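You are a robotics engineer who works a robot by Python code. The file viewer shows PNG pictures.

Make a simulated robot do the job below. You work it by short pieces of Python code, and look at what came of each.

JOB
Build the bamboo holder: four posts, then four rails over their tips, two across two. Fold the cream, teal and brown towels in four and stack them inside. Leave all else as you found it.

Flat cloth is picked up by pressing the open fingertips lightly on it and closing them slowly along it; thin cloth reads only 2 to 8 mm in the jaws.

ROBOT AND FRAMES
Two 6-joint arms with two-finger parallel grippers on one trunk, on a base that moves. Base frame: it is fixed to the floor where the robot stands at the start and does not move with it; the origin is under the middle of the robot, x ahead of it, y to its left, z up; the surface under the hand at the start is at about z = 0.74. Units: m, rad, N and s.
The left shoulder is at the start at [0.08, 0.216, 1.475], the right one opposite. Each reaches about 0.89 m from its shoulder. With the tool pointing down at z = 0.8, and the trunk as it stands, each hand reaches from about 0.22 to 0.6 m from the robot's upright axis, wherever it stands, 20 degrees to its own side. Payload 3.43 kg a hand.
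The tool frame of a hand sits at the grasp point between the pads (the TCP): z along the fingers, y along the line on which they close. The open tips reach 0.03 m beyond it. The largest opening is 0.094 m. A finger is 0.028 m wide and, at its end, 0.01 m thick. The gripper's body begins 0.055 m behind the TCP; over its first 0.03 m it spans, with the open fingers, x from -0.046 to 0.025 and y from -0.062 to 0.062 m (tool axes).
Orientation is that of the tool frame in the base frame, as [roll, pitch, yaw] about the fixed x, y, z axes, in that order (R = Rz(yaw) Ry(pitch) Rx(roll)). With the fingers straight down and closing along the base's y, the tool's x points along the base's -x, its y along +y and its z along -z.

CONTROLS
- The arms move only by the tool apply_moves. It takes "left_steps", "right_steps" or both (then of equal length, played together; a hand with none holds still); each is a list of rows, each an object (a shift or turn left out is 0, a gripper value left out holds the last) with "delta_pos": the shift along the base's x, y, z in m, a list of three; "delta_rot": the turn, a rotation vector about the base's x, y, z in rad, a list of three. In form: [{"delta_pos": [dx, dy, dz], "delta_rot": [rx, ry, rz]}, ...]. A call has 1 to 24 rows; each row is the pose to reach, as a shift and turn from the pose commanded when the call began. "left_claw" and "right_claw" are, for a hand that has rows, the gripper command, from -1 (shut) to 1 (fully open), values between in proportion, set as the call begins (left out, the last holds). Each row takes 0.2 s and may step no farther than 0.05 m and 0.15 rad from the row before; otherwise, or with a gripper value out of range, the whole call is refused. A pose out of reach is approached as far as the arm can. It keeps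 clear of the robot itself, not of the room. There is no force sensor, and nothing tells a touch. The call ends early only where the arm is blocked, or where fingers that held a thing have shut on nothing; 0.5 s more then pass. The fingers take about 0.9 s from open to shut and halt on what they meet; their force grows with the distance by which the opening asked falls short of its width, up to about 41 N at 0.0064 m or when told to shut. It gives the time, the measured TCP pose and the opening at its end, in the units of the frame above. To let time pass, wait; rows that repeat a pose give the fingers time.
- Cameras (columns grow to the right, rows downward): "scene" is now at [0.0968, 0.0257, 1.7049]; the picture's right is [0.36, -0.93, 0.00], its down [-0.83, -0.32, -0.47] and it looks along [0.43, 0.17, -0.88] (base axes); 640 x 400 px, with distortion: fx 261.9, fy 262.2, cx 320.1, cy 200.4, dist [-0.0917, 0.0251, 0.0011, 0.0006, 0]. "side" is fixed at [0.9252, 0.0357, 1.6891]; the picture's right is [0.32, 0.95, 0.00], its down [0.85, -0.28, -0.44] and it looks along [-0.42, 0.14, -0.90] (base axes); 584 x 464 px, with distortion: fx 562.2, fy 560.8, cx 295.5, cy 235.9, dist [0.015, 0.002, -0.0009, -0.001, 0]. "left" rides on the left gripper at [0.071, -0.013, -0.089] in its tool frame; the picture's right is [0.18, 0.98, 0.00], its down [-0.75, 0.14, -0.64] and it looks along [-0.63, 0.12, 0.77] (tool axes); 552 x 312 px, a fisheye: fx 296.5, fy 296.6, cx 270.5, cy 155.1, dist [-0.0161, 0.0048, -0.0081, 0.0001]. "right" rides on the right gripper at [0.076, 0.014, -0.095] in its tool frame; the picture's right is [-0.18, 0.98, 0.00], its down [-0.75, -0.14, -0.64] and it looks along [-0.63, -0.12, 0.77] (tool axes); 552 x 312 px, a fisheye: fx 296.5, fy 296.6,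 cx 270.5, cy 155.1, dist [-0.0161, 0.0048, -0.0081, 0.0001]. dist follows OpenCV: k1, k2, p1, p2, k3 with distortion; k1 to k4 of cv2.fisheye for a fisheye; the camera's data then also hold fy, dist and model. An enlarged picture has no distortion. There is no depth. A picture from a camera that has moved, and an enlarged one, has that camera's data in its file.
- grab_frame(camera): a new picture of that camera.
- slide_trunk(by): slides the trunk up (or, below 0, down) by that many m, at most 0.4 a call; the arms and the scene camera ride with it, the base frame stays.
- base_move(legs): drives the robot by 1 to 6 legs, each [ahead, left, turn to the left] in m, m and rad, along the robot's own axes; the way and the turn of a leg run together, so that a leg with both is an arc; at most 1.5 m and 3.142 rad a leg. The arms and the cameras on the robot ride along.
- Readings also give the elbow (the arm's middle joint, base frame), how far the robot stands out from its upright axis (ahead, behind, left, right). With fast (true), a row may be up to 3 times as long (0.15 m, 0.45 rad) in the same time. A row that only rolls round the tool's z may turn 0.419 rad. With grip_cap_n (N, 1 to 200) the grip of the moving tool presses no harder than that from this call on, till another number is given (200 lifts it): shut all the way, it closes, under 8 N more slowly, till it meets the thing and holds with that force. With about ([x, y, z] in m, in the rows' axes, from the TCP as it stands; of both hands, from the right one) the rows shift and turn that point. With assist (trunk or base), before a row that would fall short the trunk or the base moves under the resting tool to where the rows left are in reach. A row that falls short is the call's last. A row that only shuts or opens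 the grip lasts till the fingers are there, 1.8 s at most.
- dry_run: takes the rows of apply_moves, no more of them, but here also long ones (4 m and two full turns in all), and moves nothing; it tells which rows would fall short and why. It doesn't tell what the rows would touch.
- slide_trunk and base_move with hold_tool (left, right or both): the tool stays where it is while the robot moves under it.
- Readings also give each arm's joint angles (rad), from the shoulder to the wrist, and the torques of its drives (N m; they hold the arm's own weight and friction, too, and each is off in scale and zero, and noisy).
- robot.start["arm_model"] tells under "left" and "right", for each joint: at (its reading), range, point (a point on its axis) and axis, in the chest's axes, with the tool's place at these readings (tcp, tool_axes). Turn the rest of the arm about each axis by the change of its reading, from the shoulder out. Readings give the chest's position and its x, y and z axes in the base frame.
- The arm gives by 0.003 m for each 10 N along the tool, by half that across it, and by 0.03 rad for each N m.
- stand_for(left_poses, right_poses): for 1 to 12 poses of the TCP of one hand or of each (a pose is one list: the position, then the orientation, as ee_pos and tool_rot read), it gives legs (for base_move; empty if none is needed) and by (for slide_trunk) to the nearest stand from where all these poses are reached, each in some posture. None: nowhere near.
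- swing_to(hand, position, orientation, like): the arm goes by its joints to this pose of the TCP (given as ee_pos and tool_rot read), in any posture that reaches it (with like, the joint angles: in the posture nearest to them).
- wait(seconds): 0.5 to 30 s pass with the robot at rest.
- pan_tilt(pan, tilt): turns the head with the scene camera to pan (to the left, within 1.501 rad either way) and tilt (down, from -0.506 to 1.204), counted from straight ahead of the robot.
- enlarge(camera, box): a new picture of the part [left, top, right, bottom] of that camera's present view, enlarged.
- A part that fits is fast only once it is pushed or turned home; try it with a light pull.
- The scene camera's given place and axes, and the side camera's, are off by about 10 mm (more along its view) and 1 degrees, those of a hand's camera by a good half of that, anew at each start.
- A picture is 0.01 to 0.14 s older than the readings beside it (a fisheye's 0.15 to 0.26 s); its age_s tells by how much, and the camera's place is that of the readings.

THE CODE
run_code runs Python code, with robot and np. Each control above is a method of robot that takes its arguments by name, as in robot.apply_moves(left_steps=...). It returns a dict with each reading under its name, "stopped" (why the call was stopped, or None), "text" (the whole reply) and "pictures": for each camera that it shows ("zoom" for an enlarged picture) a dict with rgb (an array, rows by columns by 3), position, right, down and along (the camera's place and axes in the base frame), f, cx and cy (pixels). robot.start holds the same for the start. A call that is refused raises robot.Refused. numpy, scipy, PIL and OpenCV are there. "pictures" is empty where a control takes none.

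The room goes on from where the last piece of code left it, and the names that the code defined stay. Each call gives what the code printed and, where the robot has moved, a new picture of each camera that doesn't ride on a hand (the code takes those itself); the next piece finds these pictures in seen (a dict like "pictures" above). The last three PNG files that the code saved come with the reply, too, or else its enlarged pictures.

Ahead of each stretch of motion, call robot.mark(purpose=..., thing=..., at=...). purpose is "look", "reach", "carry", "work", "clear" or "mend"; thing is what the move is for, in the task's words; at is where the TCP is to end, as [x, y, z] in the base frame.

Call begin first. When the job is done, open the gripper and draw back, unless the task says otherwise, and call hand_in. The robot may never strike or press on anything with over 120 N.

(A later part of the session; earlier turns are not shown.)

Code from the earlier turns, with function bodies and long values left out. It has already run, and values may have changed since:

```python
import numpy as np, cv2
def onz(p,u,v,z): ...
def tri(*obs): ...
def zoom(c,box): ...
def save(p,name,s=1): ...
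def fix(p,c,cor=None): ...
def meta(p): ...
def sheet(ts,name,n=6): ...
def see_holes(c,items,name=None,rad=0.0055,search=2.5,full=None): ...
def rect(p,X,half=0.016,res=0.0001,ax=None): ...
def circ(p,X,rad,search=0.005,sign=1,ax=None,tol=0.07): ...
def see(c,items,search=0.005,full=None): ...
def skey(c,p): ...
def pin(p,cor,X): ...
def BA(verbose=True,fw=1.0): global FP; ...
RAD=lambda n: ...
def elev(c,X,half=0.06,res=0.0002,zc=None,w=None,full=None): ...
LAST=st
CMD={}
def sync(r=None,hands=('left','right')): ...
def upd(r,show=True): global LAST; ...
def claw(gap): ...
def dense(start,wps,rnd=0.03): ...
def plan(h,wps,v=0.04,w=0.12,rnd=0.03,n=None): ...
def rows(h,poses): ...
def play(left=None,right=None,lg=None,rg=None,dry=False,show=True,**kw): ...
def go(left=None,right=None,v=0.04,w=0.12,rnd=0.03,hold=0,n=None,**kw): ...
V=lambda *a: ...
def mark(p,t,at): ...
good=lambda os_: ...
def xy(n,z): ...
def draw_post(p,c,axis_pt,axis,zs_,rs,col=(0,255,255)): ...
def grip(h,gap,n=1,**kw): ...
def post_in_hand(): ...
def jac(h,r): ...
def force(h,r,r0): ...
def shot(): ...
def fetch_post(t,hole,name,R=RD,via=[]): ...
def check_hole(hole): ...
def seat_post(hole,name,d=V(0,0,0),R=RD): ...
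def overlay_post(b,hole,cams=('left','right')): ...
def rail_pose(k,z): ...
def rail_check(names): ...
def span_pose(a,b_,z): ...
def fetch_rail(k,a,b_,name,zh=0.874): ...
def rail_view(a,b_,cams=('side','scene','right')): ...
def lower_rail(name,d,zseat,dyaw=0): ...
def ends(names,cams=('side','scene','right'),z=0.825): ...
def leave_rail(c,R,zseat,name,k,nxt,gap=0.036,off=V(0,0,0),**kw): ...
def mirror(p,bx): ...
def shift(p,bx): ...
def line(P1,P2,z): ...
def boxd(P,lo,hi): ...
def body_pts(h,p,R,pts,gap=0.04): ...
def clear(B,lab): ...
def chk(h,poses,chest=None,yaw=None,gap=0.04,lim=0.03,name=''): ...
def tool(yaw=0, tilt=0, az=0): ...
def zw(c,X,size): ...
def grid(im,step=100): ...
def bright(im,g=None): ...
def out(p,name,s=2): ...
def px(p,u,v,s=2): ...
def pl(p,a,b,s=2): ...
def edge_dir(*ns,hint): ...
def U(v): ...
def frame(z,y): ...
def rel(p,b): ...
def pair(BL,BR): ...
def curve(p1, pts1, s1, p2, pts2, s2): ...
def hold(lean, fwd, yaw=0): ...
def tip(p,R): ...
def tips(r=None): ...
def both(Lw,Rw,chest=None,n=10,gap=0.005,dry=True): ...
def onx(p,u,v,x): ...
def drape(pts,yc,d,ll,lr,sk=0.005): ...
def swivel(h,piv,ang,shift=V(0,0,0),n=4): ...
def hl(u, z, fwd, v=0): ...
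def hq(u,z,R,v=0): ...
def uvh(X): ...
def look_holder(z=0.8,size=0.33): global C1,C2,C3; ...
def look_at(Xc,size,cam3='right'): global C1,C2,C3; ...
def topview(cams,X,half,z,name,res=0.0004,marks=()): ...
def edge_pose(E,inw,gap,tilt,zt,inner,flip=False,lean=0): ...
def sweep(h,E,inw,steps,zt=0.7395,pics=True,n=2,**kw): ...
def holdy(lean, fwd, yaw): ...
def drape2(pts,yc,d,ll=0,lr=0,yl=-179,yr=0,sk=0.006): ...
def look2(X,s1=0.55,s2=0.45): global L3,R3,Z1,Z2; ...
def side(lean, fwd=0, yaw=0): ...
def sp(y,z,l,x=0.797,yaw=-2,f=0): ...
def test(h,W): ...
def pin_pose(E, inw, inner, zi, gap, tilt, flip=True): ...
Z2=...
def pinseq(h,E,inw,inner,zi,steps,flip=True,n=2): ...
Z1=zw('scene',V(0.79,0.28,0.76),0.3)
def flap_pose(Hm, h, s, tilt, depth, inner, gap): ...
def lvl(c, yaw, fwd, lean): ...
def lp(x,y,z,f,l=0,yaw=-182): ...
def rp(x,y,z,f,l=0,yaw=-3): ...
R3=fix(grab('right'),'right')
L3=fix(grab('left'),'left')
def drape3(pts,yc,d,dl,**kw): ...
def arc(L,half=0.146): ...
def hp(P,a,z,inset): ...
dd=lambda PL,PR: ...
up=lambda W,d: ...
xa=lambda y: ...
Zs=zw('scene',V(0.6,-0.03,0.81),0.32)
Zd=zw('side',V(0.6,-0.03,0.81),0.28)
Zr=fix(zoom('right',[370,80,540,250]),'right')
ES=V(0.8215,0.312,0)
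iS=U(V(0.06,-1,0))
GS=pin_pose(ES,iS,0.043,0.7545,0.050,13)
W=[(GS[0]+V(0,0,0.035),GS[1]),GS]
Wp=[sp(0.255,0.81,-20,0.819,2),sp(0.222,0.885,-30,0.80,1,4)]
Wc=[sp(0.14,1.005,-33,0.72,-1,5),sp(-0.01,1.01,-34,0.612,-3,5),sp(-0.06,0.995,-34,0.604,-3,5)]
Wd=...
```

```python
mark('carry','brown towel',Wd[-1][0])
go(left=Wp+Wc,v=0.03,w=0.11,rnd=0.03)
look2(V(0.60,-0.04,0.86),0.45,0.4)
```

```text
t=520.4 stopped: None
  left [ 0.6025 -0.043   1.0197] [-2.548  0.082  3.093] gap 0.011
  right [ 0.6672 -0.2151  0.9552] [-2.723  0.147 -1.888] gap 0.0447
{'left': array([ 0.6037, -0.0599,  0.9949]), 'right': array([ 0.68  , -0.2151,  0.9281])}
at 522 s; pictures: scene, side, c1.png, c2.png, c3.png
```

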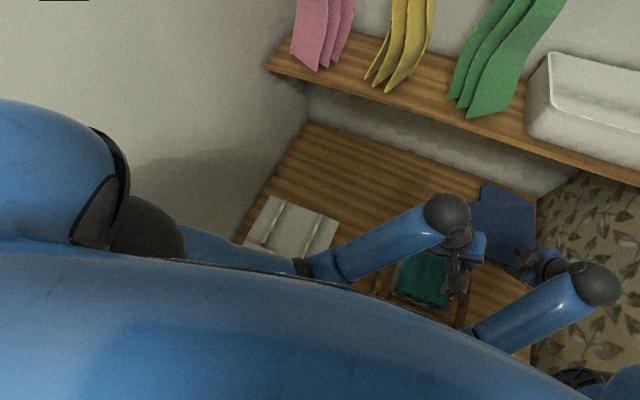

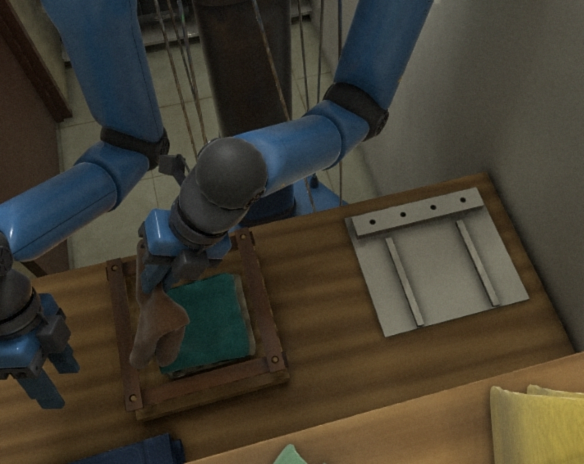

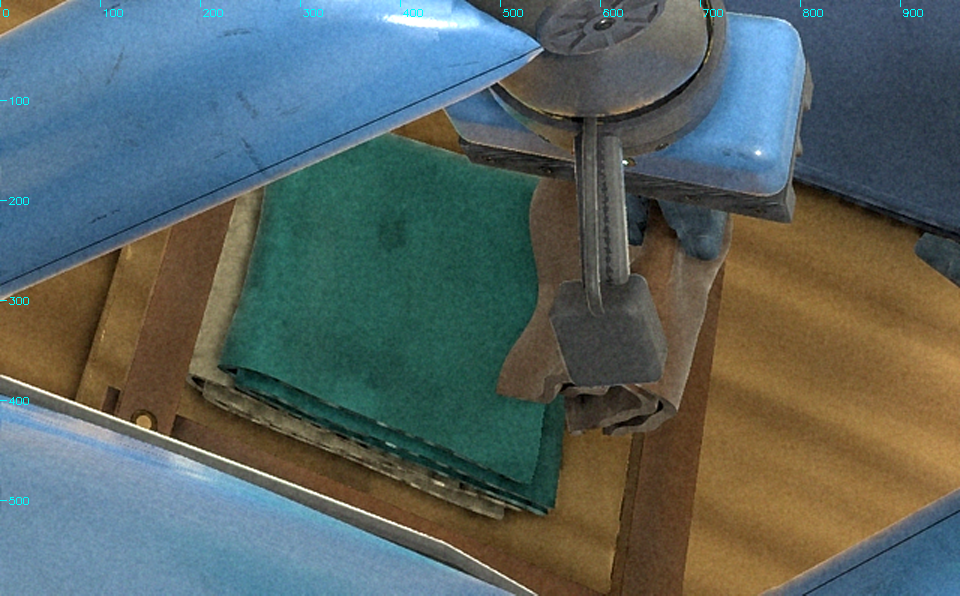

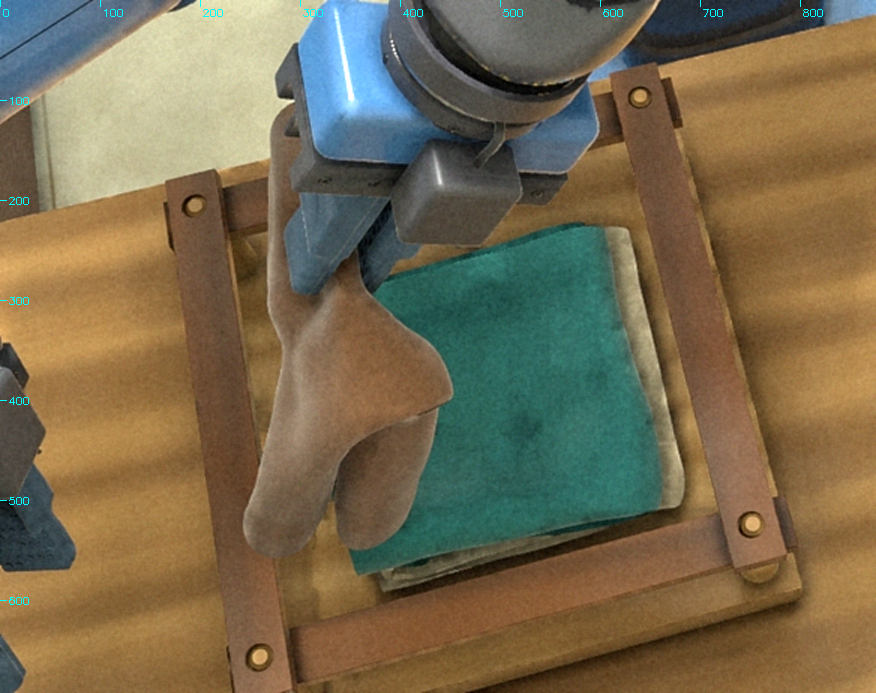

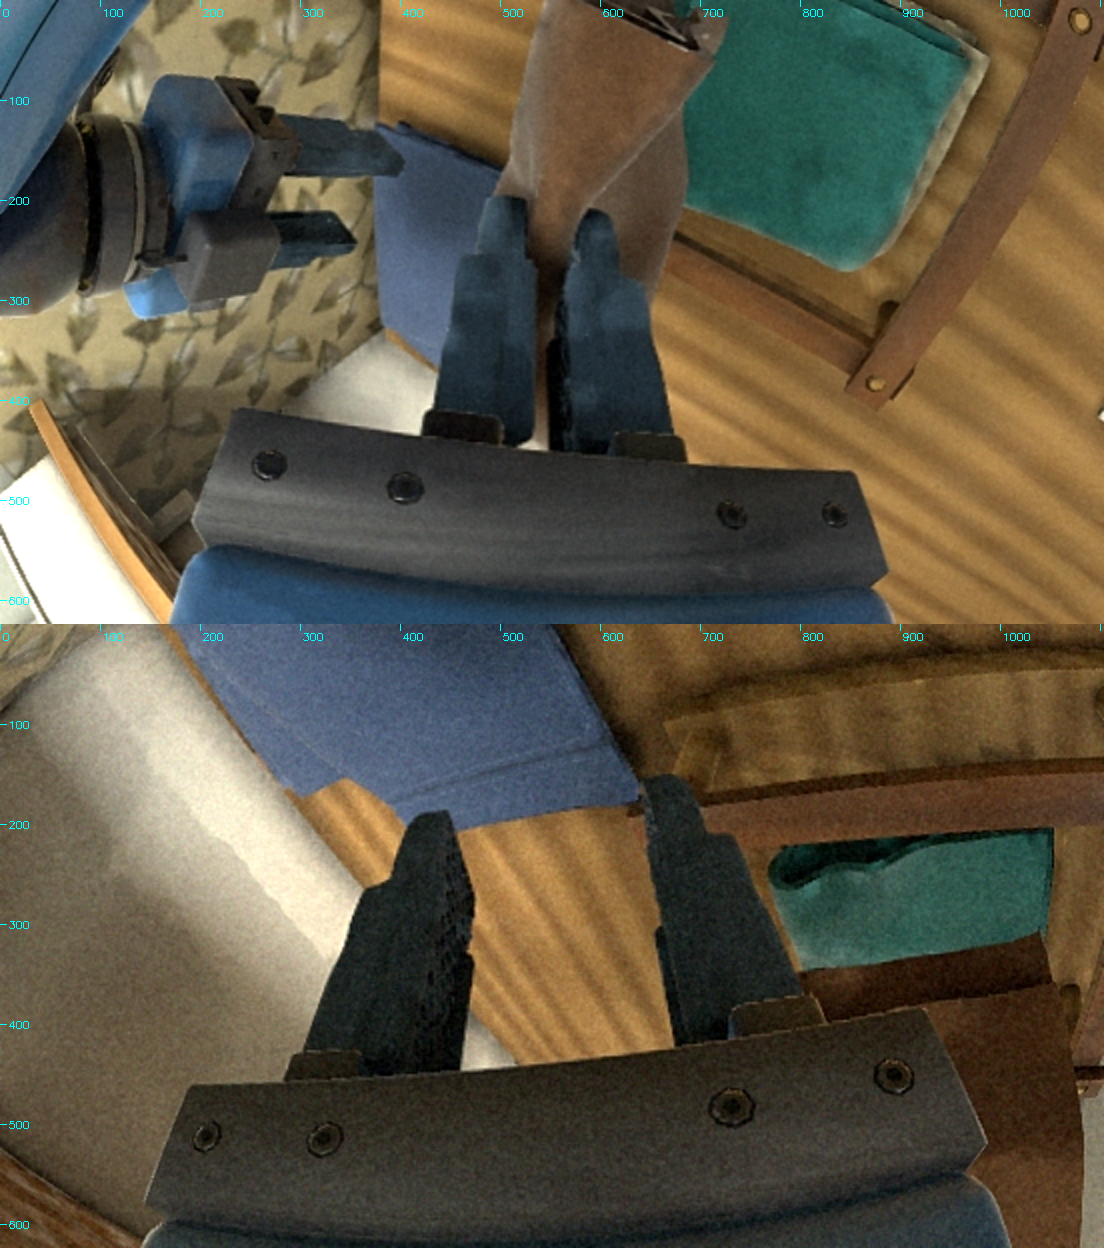

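```python
Zs=zw('scene',V(0.57,-0.07,0.9),0.22);Zd=zw('side',V(0.62,-0.08,0.9),0.24);Zr=fix(zoom('right',[385,130,552,297]),'right');Zl=fix(zoom('left',[230,0,390,160]),'left')
out(Zs,'c1.png',1.5);out(Zd,'c2.png',1.5);out(Zr,'c3.png',1.8)
print('L3',tri(px(Z1,570,432,1.5),px(R3,1040,309)),tri(px(Z1,605,433,1.5),px(R3,1040,309)),'L4',tri(px(Z1,605,433,1.5),px(R3,1055,359)))
```

```text
L3 (array([ 0.5528, -0.0906,  0.8588]), [0.0019, 0.0019]) (array([ 0.555 , -0.1009,  0.8678]), [0.0019, 0.0019]) L4 (array([ 0.5503, -0.0932,  0.8851]), [0.0018, 0.0018])
at 522 s; pictures: c1.png, c2.png, c3.png
```

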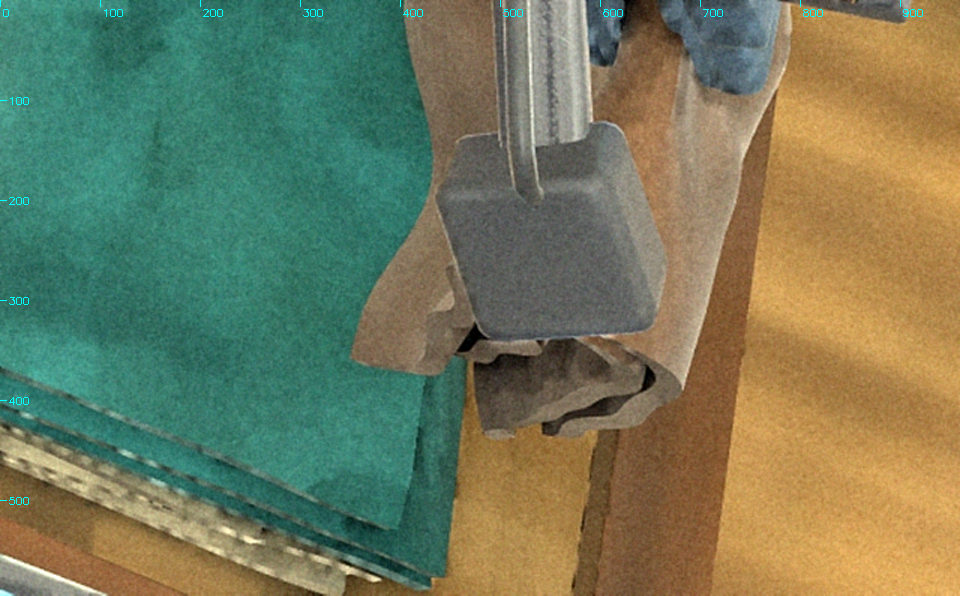

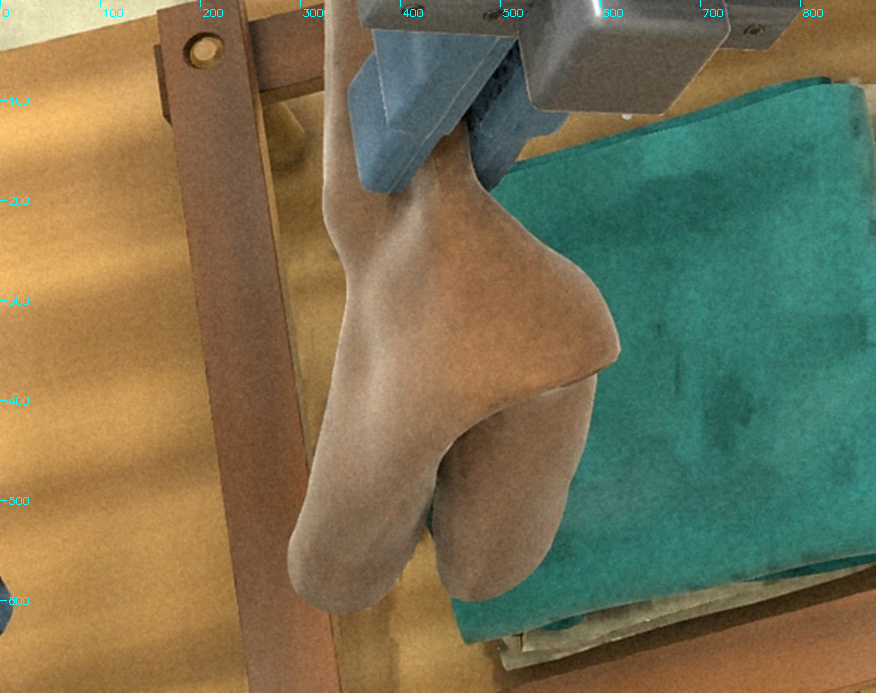

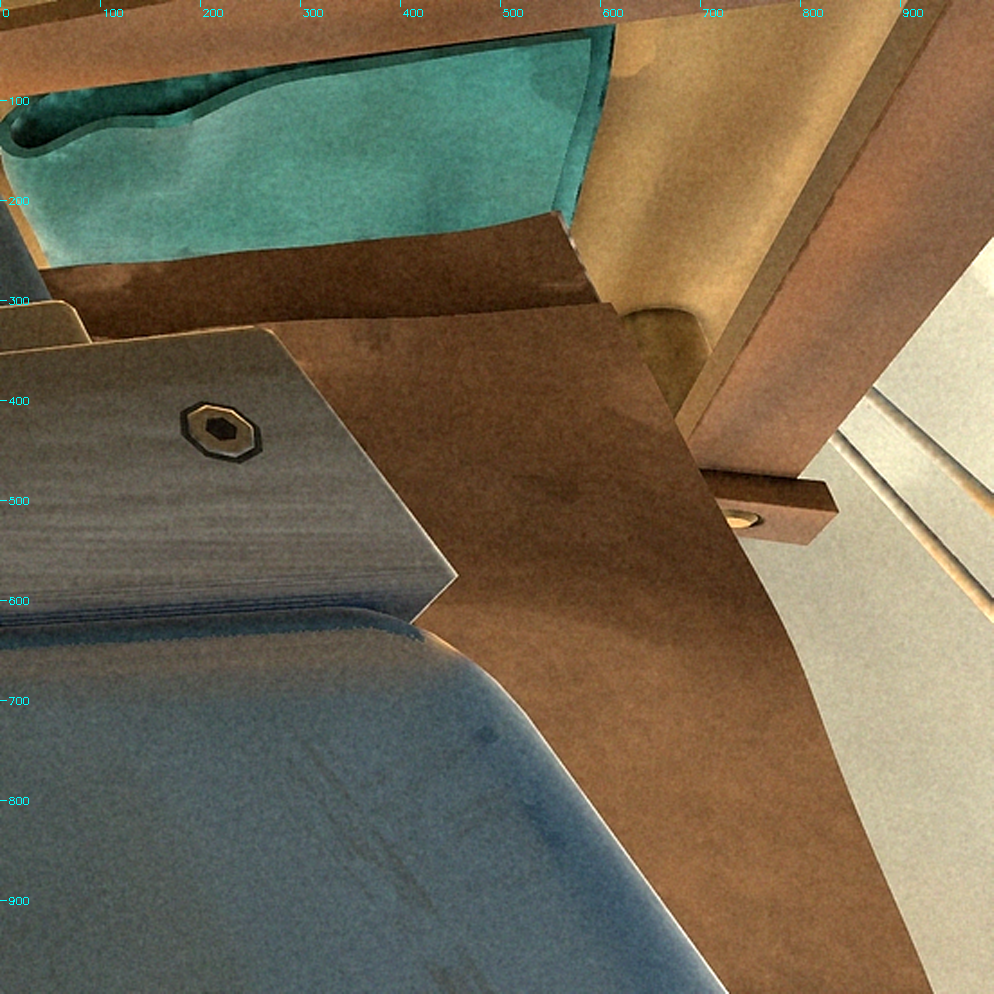

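```python
W=[sp(-0.085,0.966,-33,0.587,-2,8)]
pair(chk('left',plan('left',W,n=4),gap=0.012),chk('right',[CMD['right']]*4,gap=0.045))
if 'every row' in go(left=W+[sp(-0.085,0.945,-33,0.587,-2,8),sp(-0.06,0.935,-31,0.589,-3,7)],dry=True)['text']:
    go(left=W,n=4)
Zs=zw('scene',V(0.58,-0.08,0.87),0.24);Zd=zw('side',V(0.62,-0.09,0.87),0.24);Zr=fix(zoom('right',[372,60,552,240]),'right')
out(Zs,'c1.png',1.5);out(Zd,'c2.png',1.5);out(Zr,'c3.png',1.8)
```

```text
left ik err 0.000 q end [-1.03  0.29  0.    1.87  0.2  -1.6   1.02] {}
 right ik err 0.000 q end [ 0.68 -0.03  0.    2.22  0.28 -1.83 -1.78] {}
  arms apart 0.019 at 3
left hand would fall short: row 2, 3 (row 2: the arm would meet the robot's body; short by 0.014 m and 0.017 rad; another posture of the arm reaches the last pose; with assist the robot looks for a place from which the rows are in reach)
at 522 s; pictures: scene, side, c1.png, c2.png, c3.png
```

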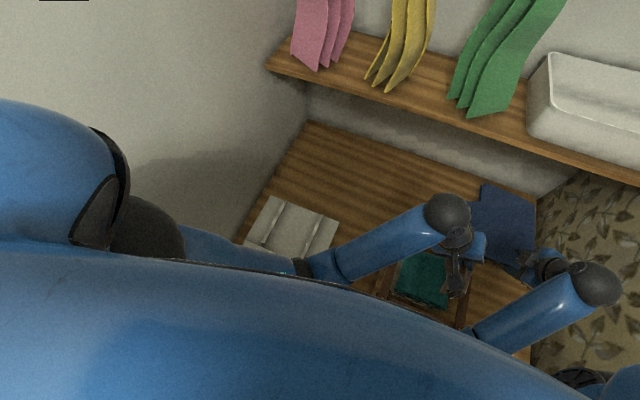

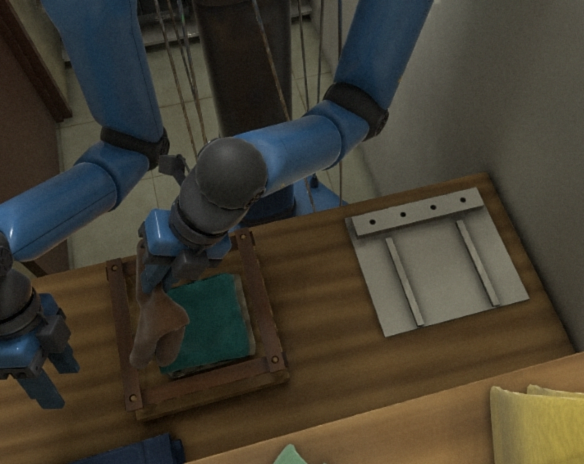

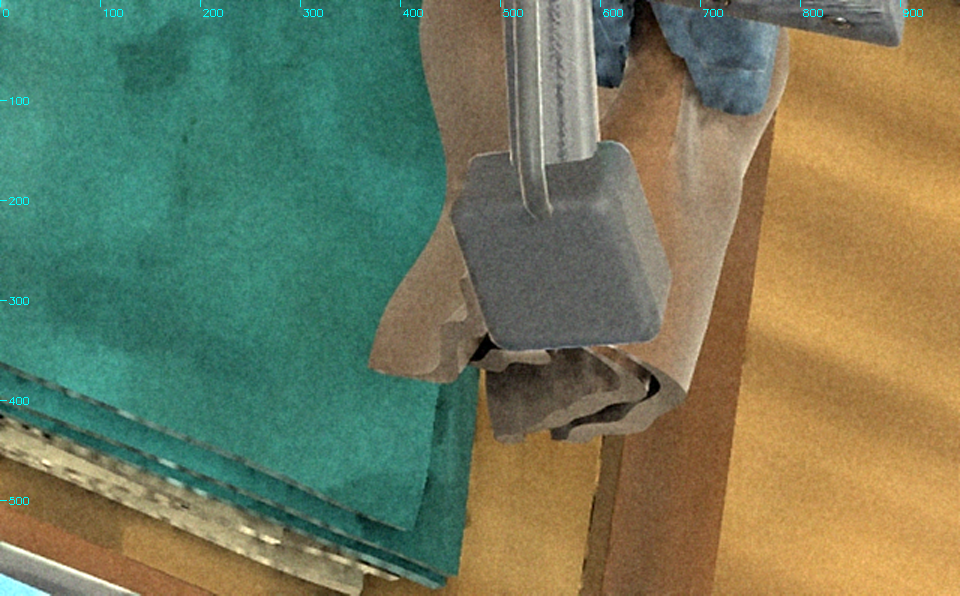

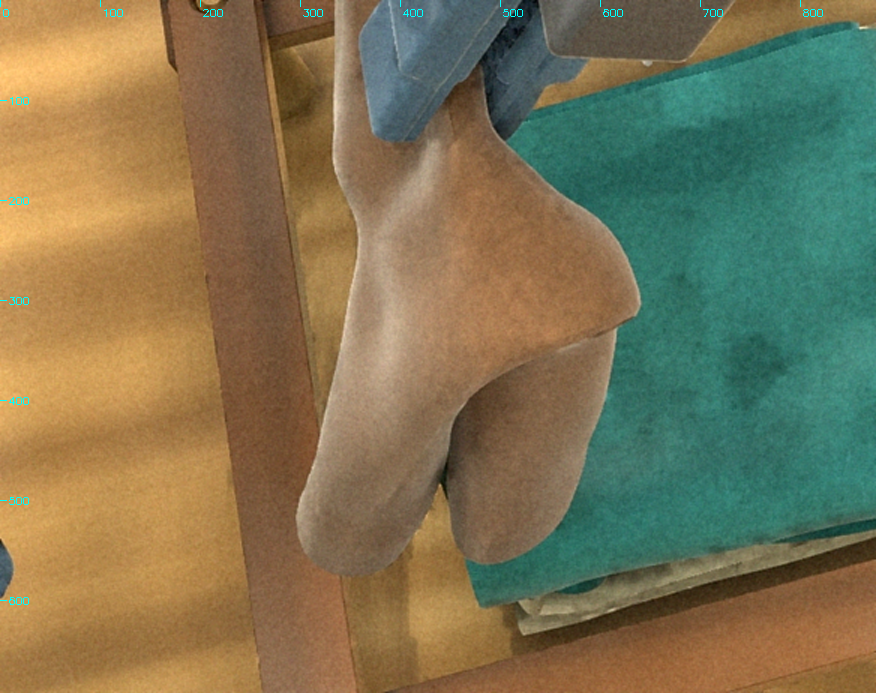

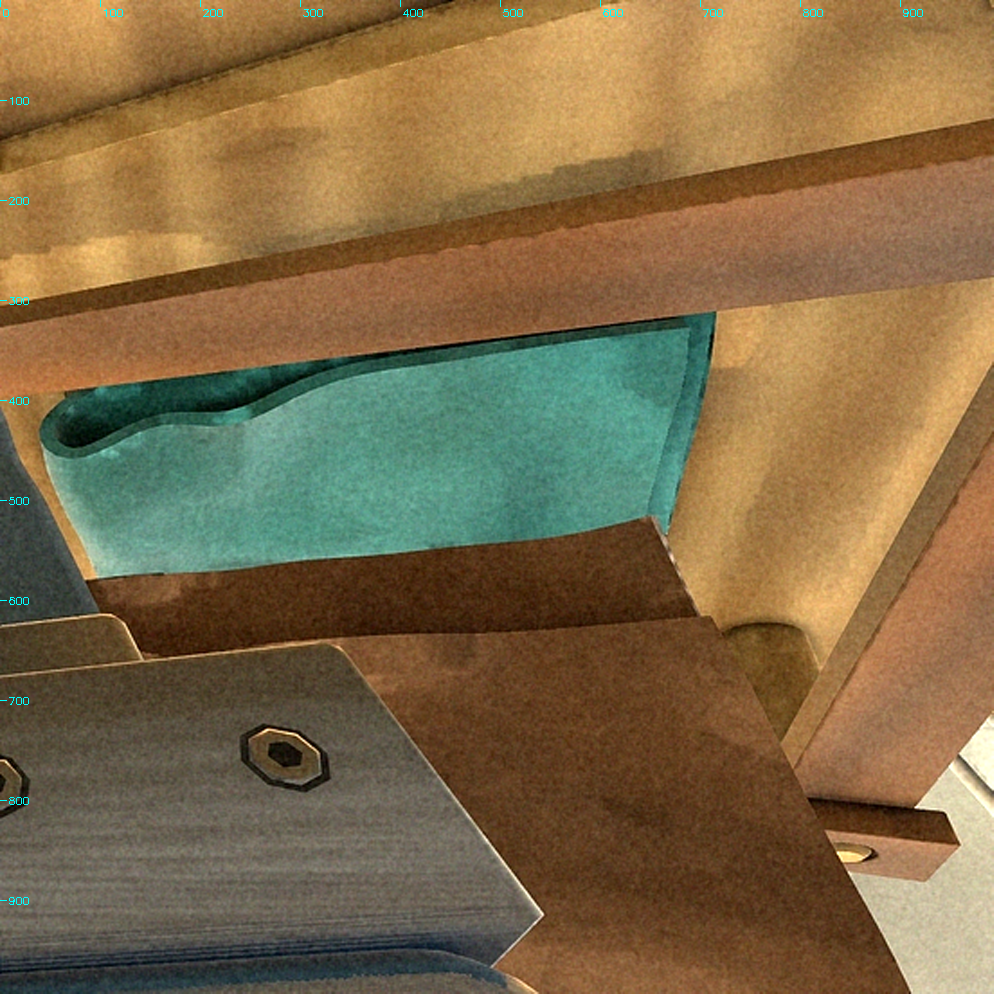

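```python
def lay(x0,l0,f0,y0):
    return [sp(y0+0.002,0.966,l0,x0,-2,f0),sp(y0,0.946,l0,x0,-2,f0),sp(y0+0.02,0.938,l0+1,x0+0.001,-3,f0),sp(-0.045,0.924,-32,x0+0.003,-3,f0-1),sp(-0.025,0.899,-27,0.599,-3,5),sp(-0.007,0.868,-18,0.602,-3,4),sp(0.004,0.838,-8,0.603,-3,3)]
for a in ((0.590,-37,7,-0.084),(0.594,-36,6,-0.084),(0.592,-39,7,-0.084)):
    print(a);test('left',lay(*a))
    pair(chk('left',lay(*a),gap=0.012),chk('right',[CMD['right']]*7,gap=0.045))
```

```text
(0.59, -37, 7, -0.084)
left every row is in reach
 left ik err 0.000 q end [-0.98  0.27  0.    1.61  0.04 -1.73  0.94] {}
 right ik err 0.000 q end [ 0.68 -0.03  0.    2.22  0.28 -1.83 -1.78] {}
  arms apart 0.027 at 1
(0.594, -36, 6, -0.084)
left every row is in reach
 left ik err 0.000 q end [-0.98  0.27  0.    1.61  0.04 -1.73  0.94] {}
 right ik err 0.000 q end [ 0.68 -0.03  0.    2.22  0.28 -1.83 -1.78] {}
  arms apart 0.028 at 1
(0.592, -39, 7, -0.084)
left every row is in reach
 left ik err 0.000 q end [-0.98  0.27  0.    1.61  0.04 -1.73  0.94] {}
 right ik err 0.000 q end [ 0.68 -0.03  0.    2.22  0.28 -1.83 -1.78] {}
  arms apart 0.032 at 1
at 522 s; pictures: scene, side
```

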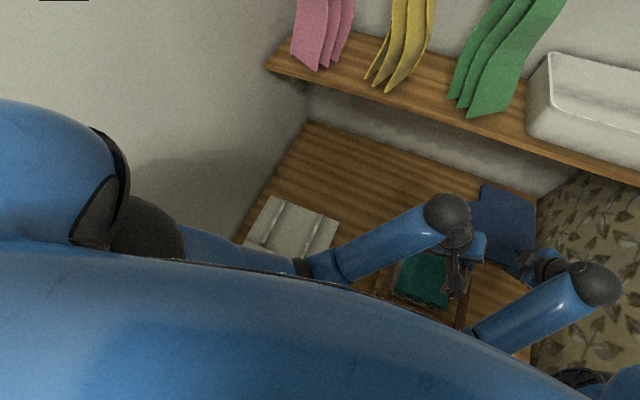

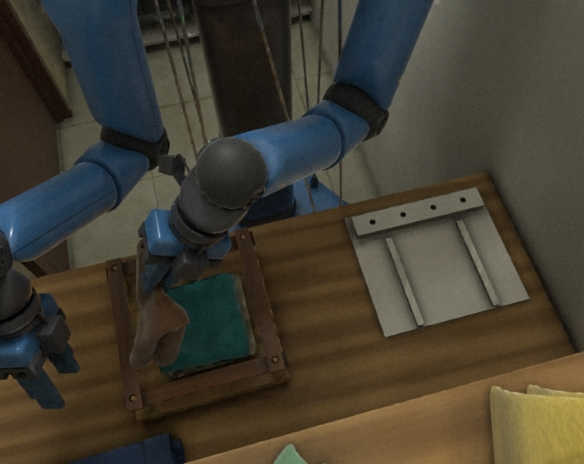

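```python
Wd=lay(0.590,-37,7,-0.082)
if 'every row' in go(left=Wd[:4],dry=True,v=0.012,rnd=0.005)['text']:
    go(left=Wd[:4],v=0.014,rnd=0.005)
look2(V(0.60,-0.05,0.84),0.38,0.33)
```

```text
every row is in reach
t=523.9 stopped: None
  left [ 0.5907 -0.0295  0.9491] [-2.587  0.107  3.089] gap 0.011
  right [ 0.6672 -0.2151  0.9551] [-2.723  0.147 -1.888] gap 0.0447
{'left': array([ 0.5926, -0.0454,  0.9237]), 'right': array([ 0.68  , -0.2151,  0.928 ])}
at 524 s; pictures: scene, side, c1.png, c2.png, c3.png
```

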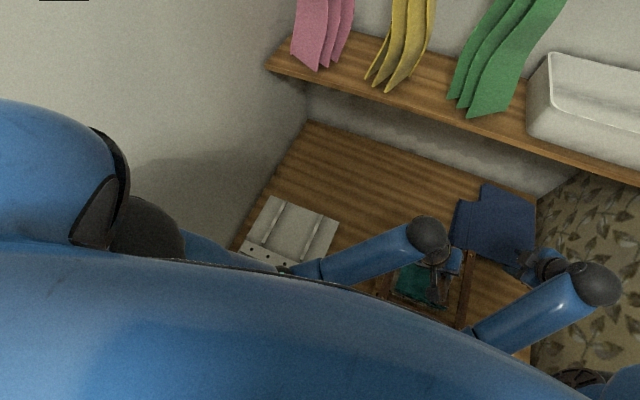

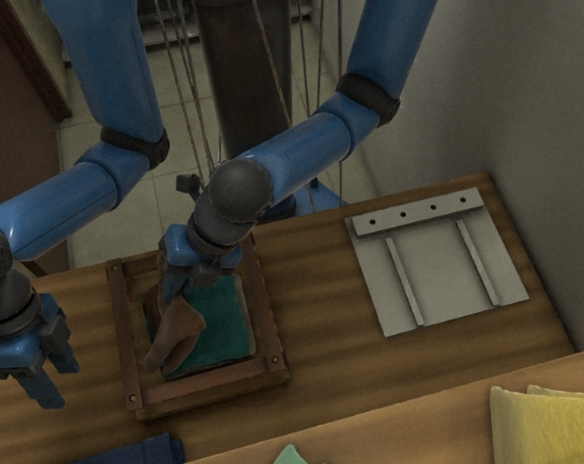

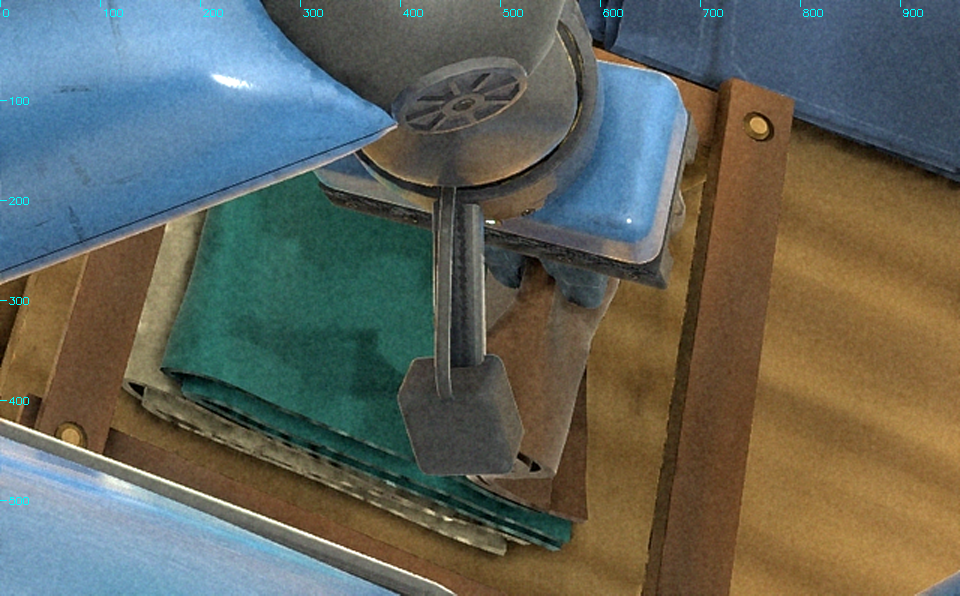

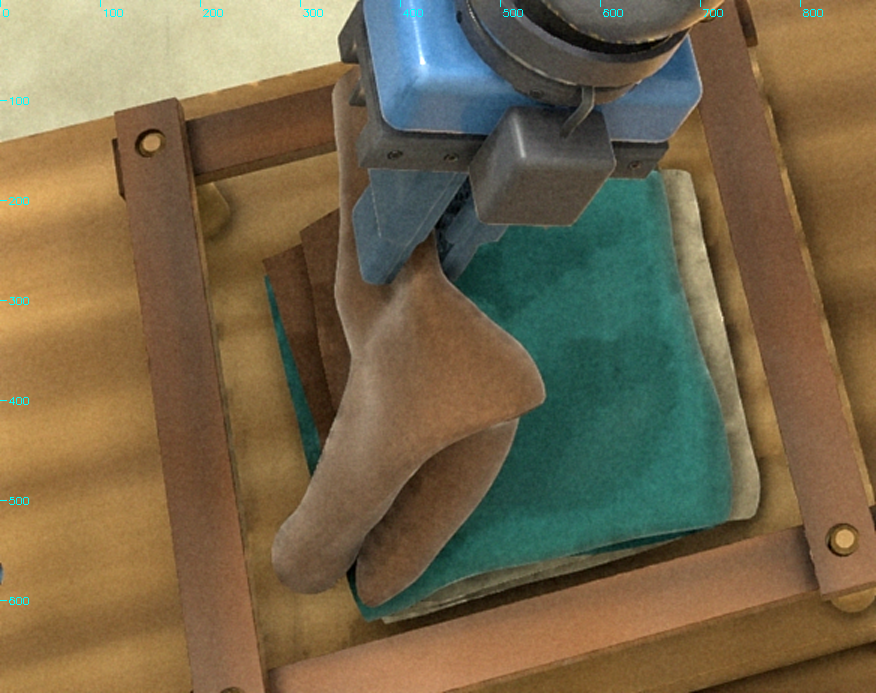

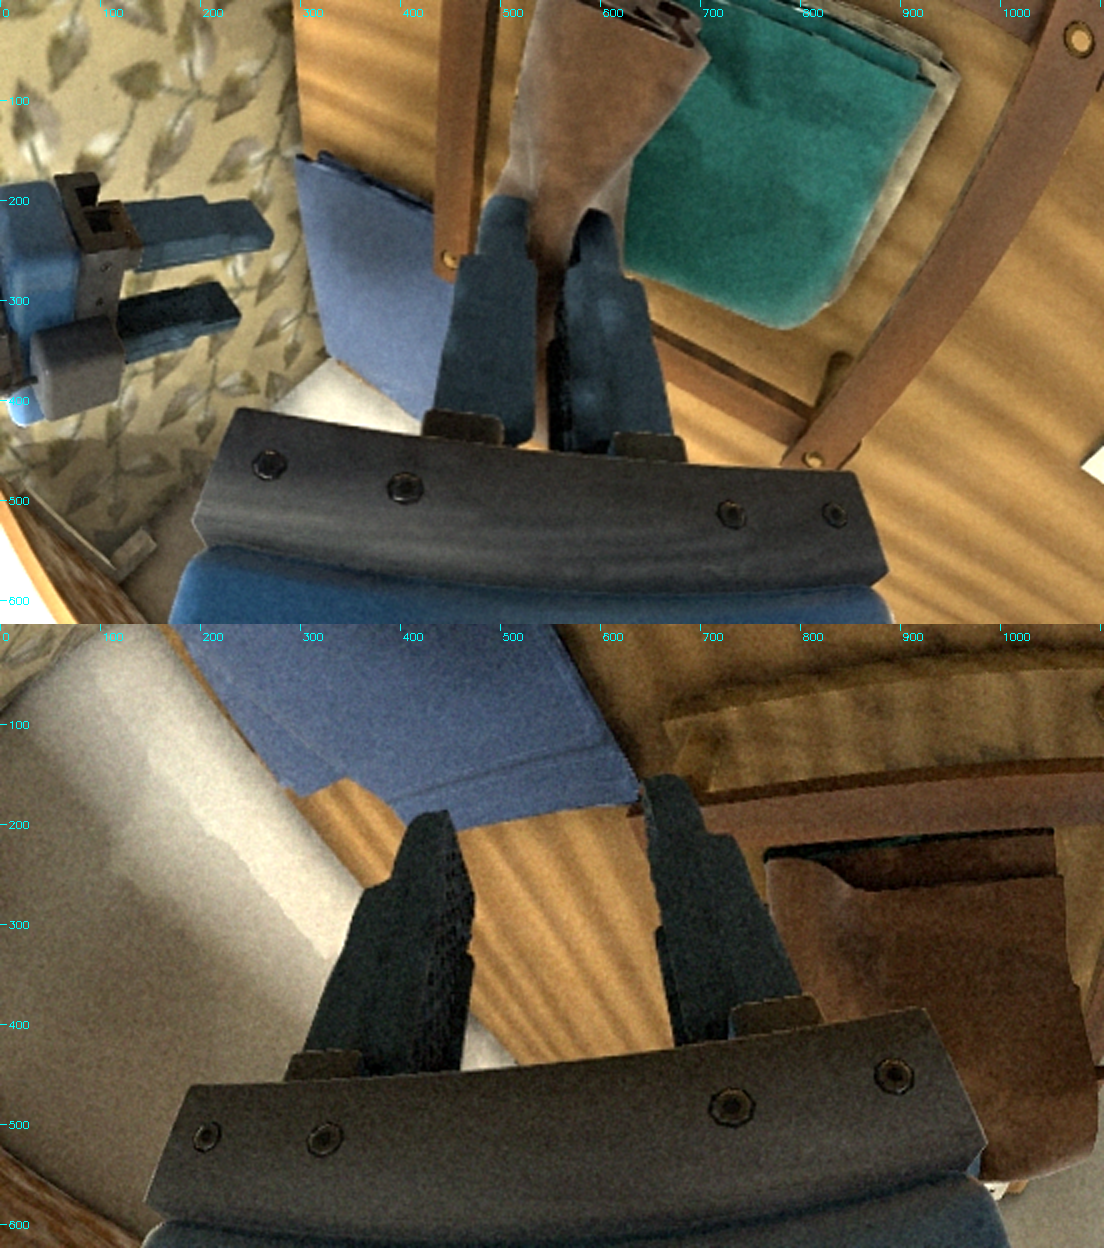

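```python
print('L3',tri(px(Z1,586,520,1.5),px(Z2,264,261,1.5),px(R3,1054,213)),'L4',tri(px(Z1,550,506,1.5),px(Z2,301,232,1.5),px(R3,1062,252)))
We=[sp(-0.024,0.901,-27,0.597,-3,5),sp(-0.005,0.871,-18,0.601,-3,4),sp(0.007,0.840,-8,0.603,-3,3)]
chk('left',plan('left',We,n=6),gap=0.024)
if 'every row' in go(left=We,dry=True,v=0.012,rnd=0.006)['text']:
    go(left=We,v=0.018,rnd=0.01)
look2(V(0.60,-0.04,0.83),0.38,0.33)
```

```text
L3 (array([ 0.5386, -0.1074,  0.8224]), [0.0008, 0.0009, 0.0011]) L4 (array([ 0.536 , -0.0912,  0.83  ]), [0.002, 0.0015, 0.0018])
 left ik err 0.000 q end [-0.97  0.26  0.    1.62  0.04 -1.74  0.94] {}
every row is in reach
t=526.0 stopped: None
  left [0.6013 0.011  0.8693] [-3.004  0.051  3.096] gap 0.0109
  right [ 0.6673 -0.2152  0.9551] [-2.723  0.147 -1.888] gap 0.0447
{'left': array([0.6026, 0.0068, 0.8396]), 'right': array([ 0.6801, -0.2152,  0.928 ])}
at 526 s; pictures: scene, side, c1.png, c2.png, c3.png
```

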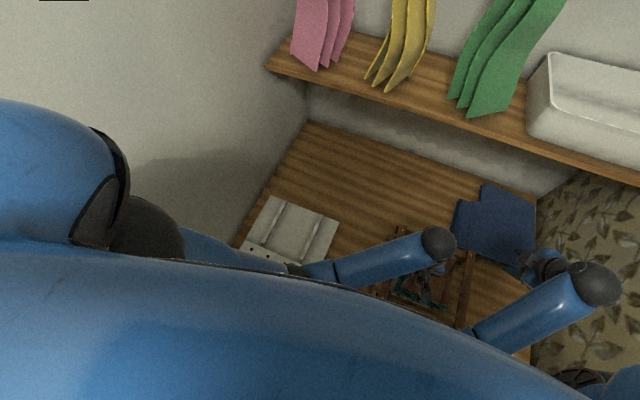

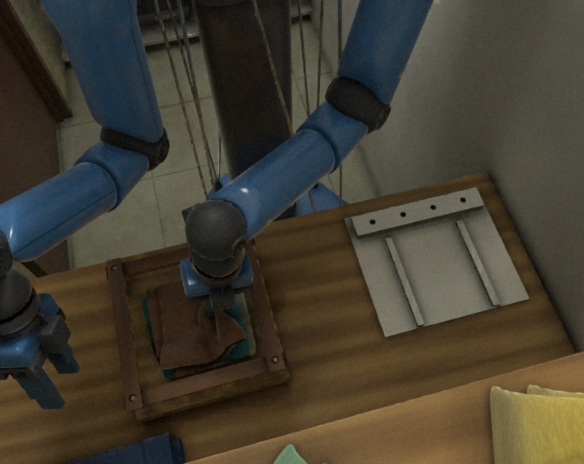

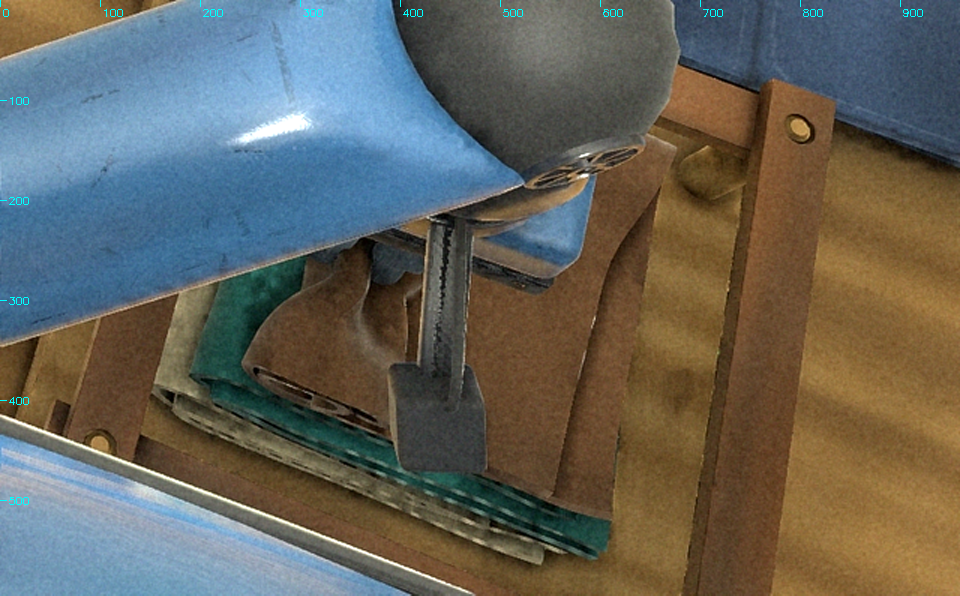

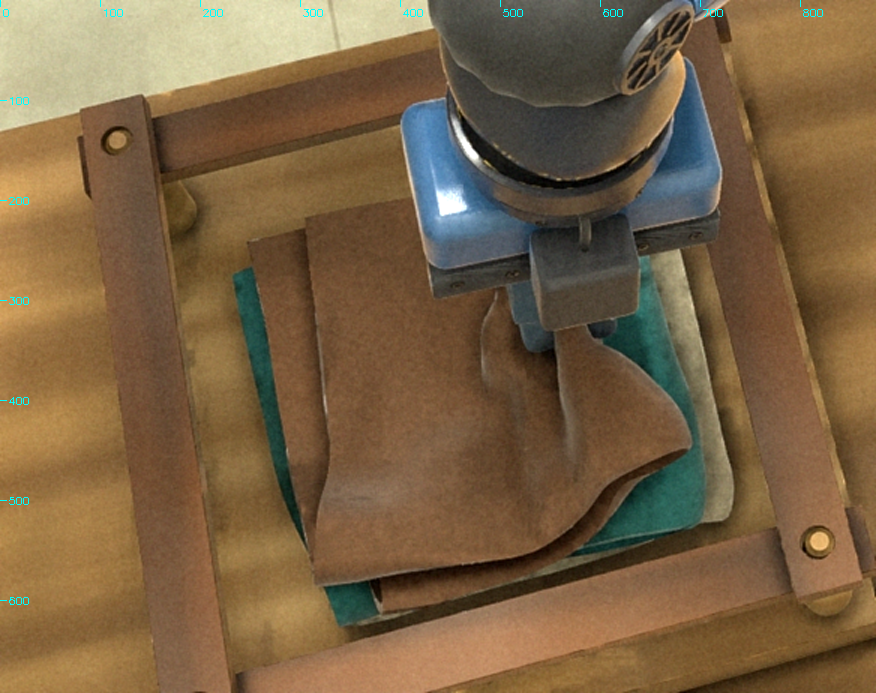

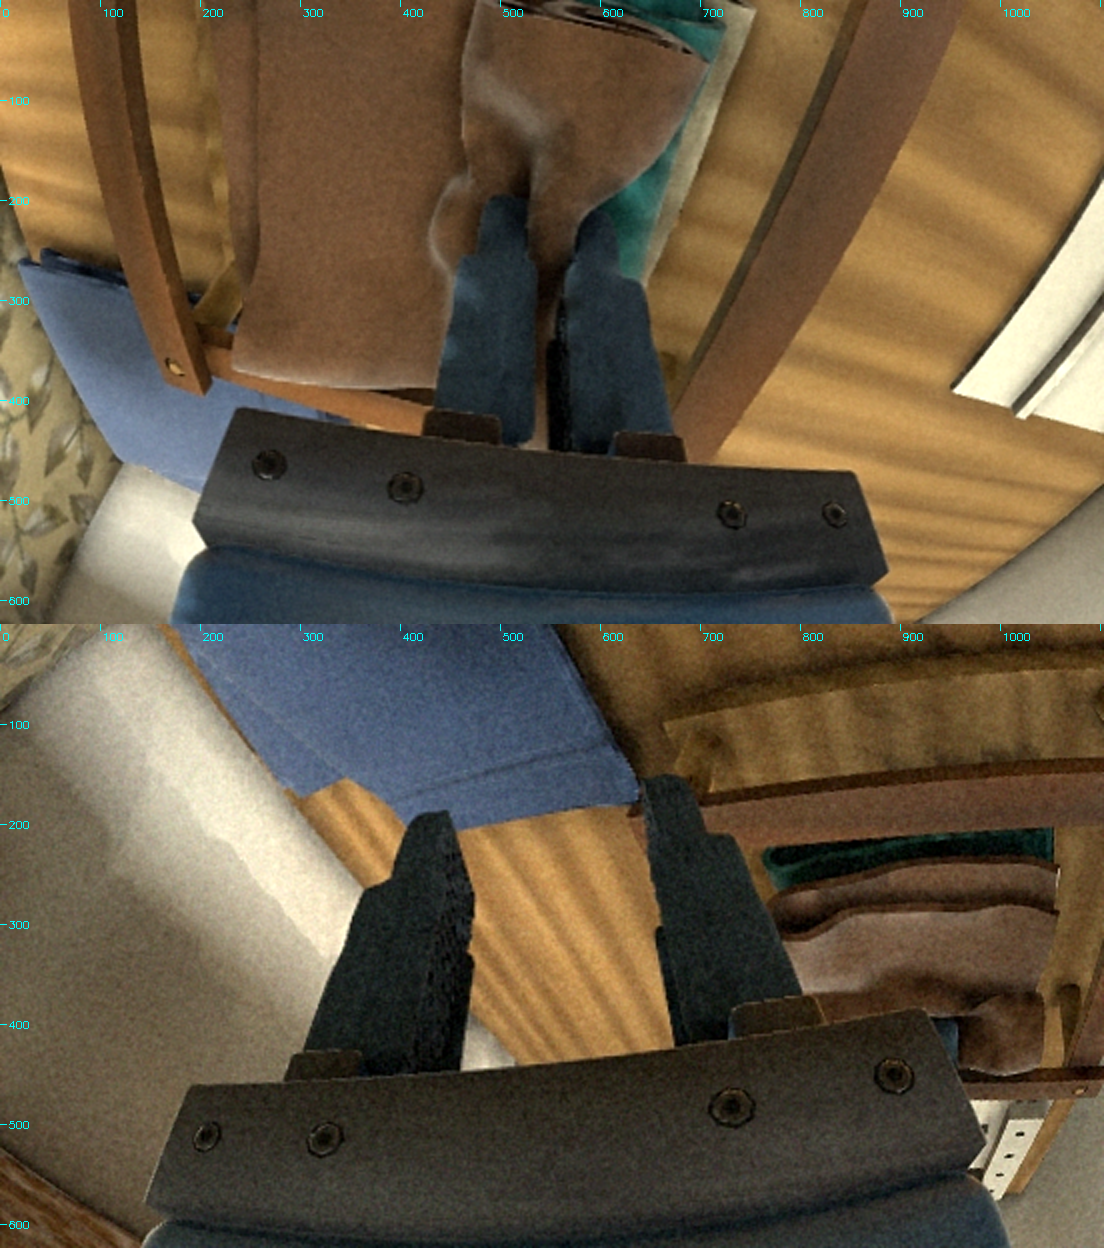

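```python
Wu=[sp(0.005,0.888,-8,0.602,-3,3),sp(0.05,0.935,-8,0.615,-3,6),sp(0.27,0.94,-3,0.66,-3,12)]
chk('left',plan('left',Wu,n=12),gap=0.03)
if 'every row' in go(left=Wu,dry=True)['text']:
    mark('clear','brown towel',Wu[-1][0])
    play(left=[CMD['left']]*2,lg=0.026,show=False)
    go(left=Wu,v=0.035,rnd=0.02)
look2(V(0.60,-0.03,0.82),0.40,0.33)
```

```text
left ik err 0.013 q end [-0.43 -0.06  0.    2.32 -0.03 -2.01  0.36] {}
left hand would fall short: row 4, 5, 6, 7, 8, 9, 10 (row 4: joint 5 at its end (1 is at the shoulder); short by 0.013 m and 0.0 rad; the last pose is in reach with the trunk moved by 0.05 m; with assist the robot looks for a place from which the rows are in reach)
{'left': array([0.6026, 0.0068, 0.8396]), 'right': array([ 0.6801, -0.2152,  0.928 ])}
at 526 s; pictures: scene, side, c1.png, c2.png, c3.png
```

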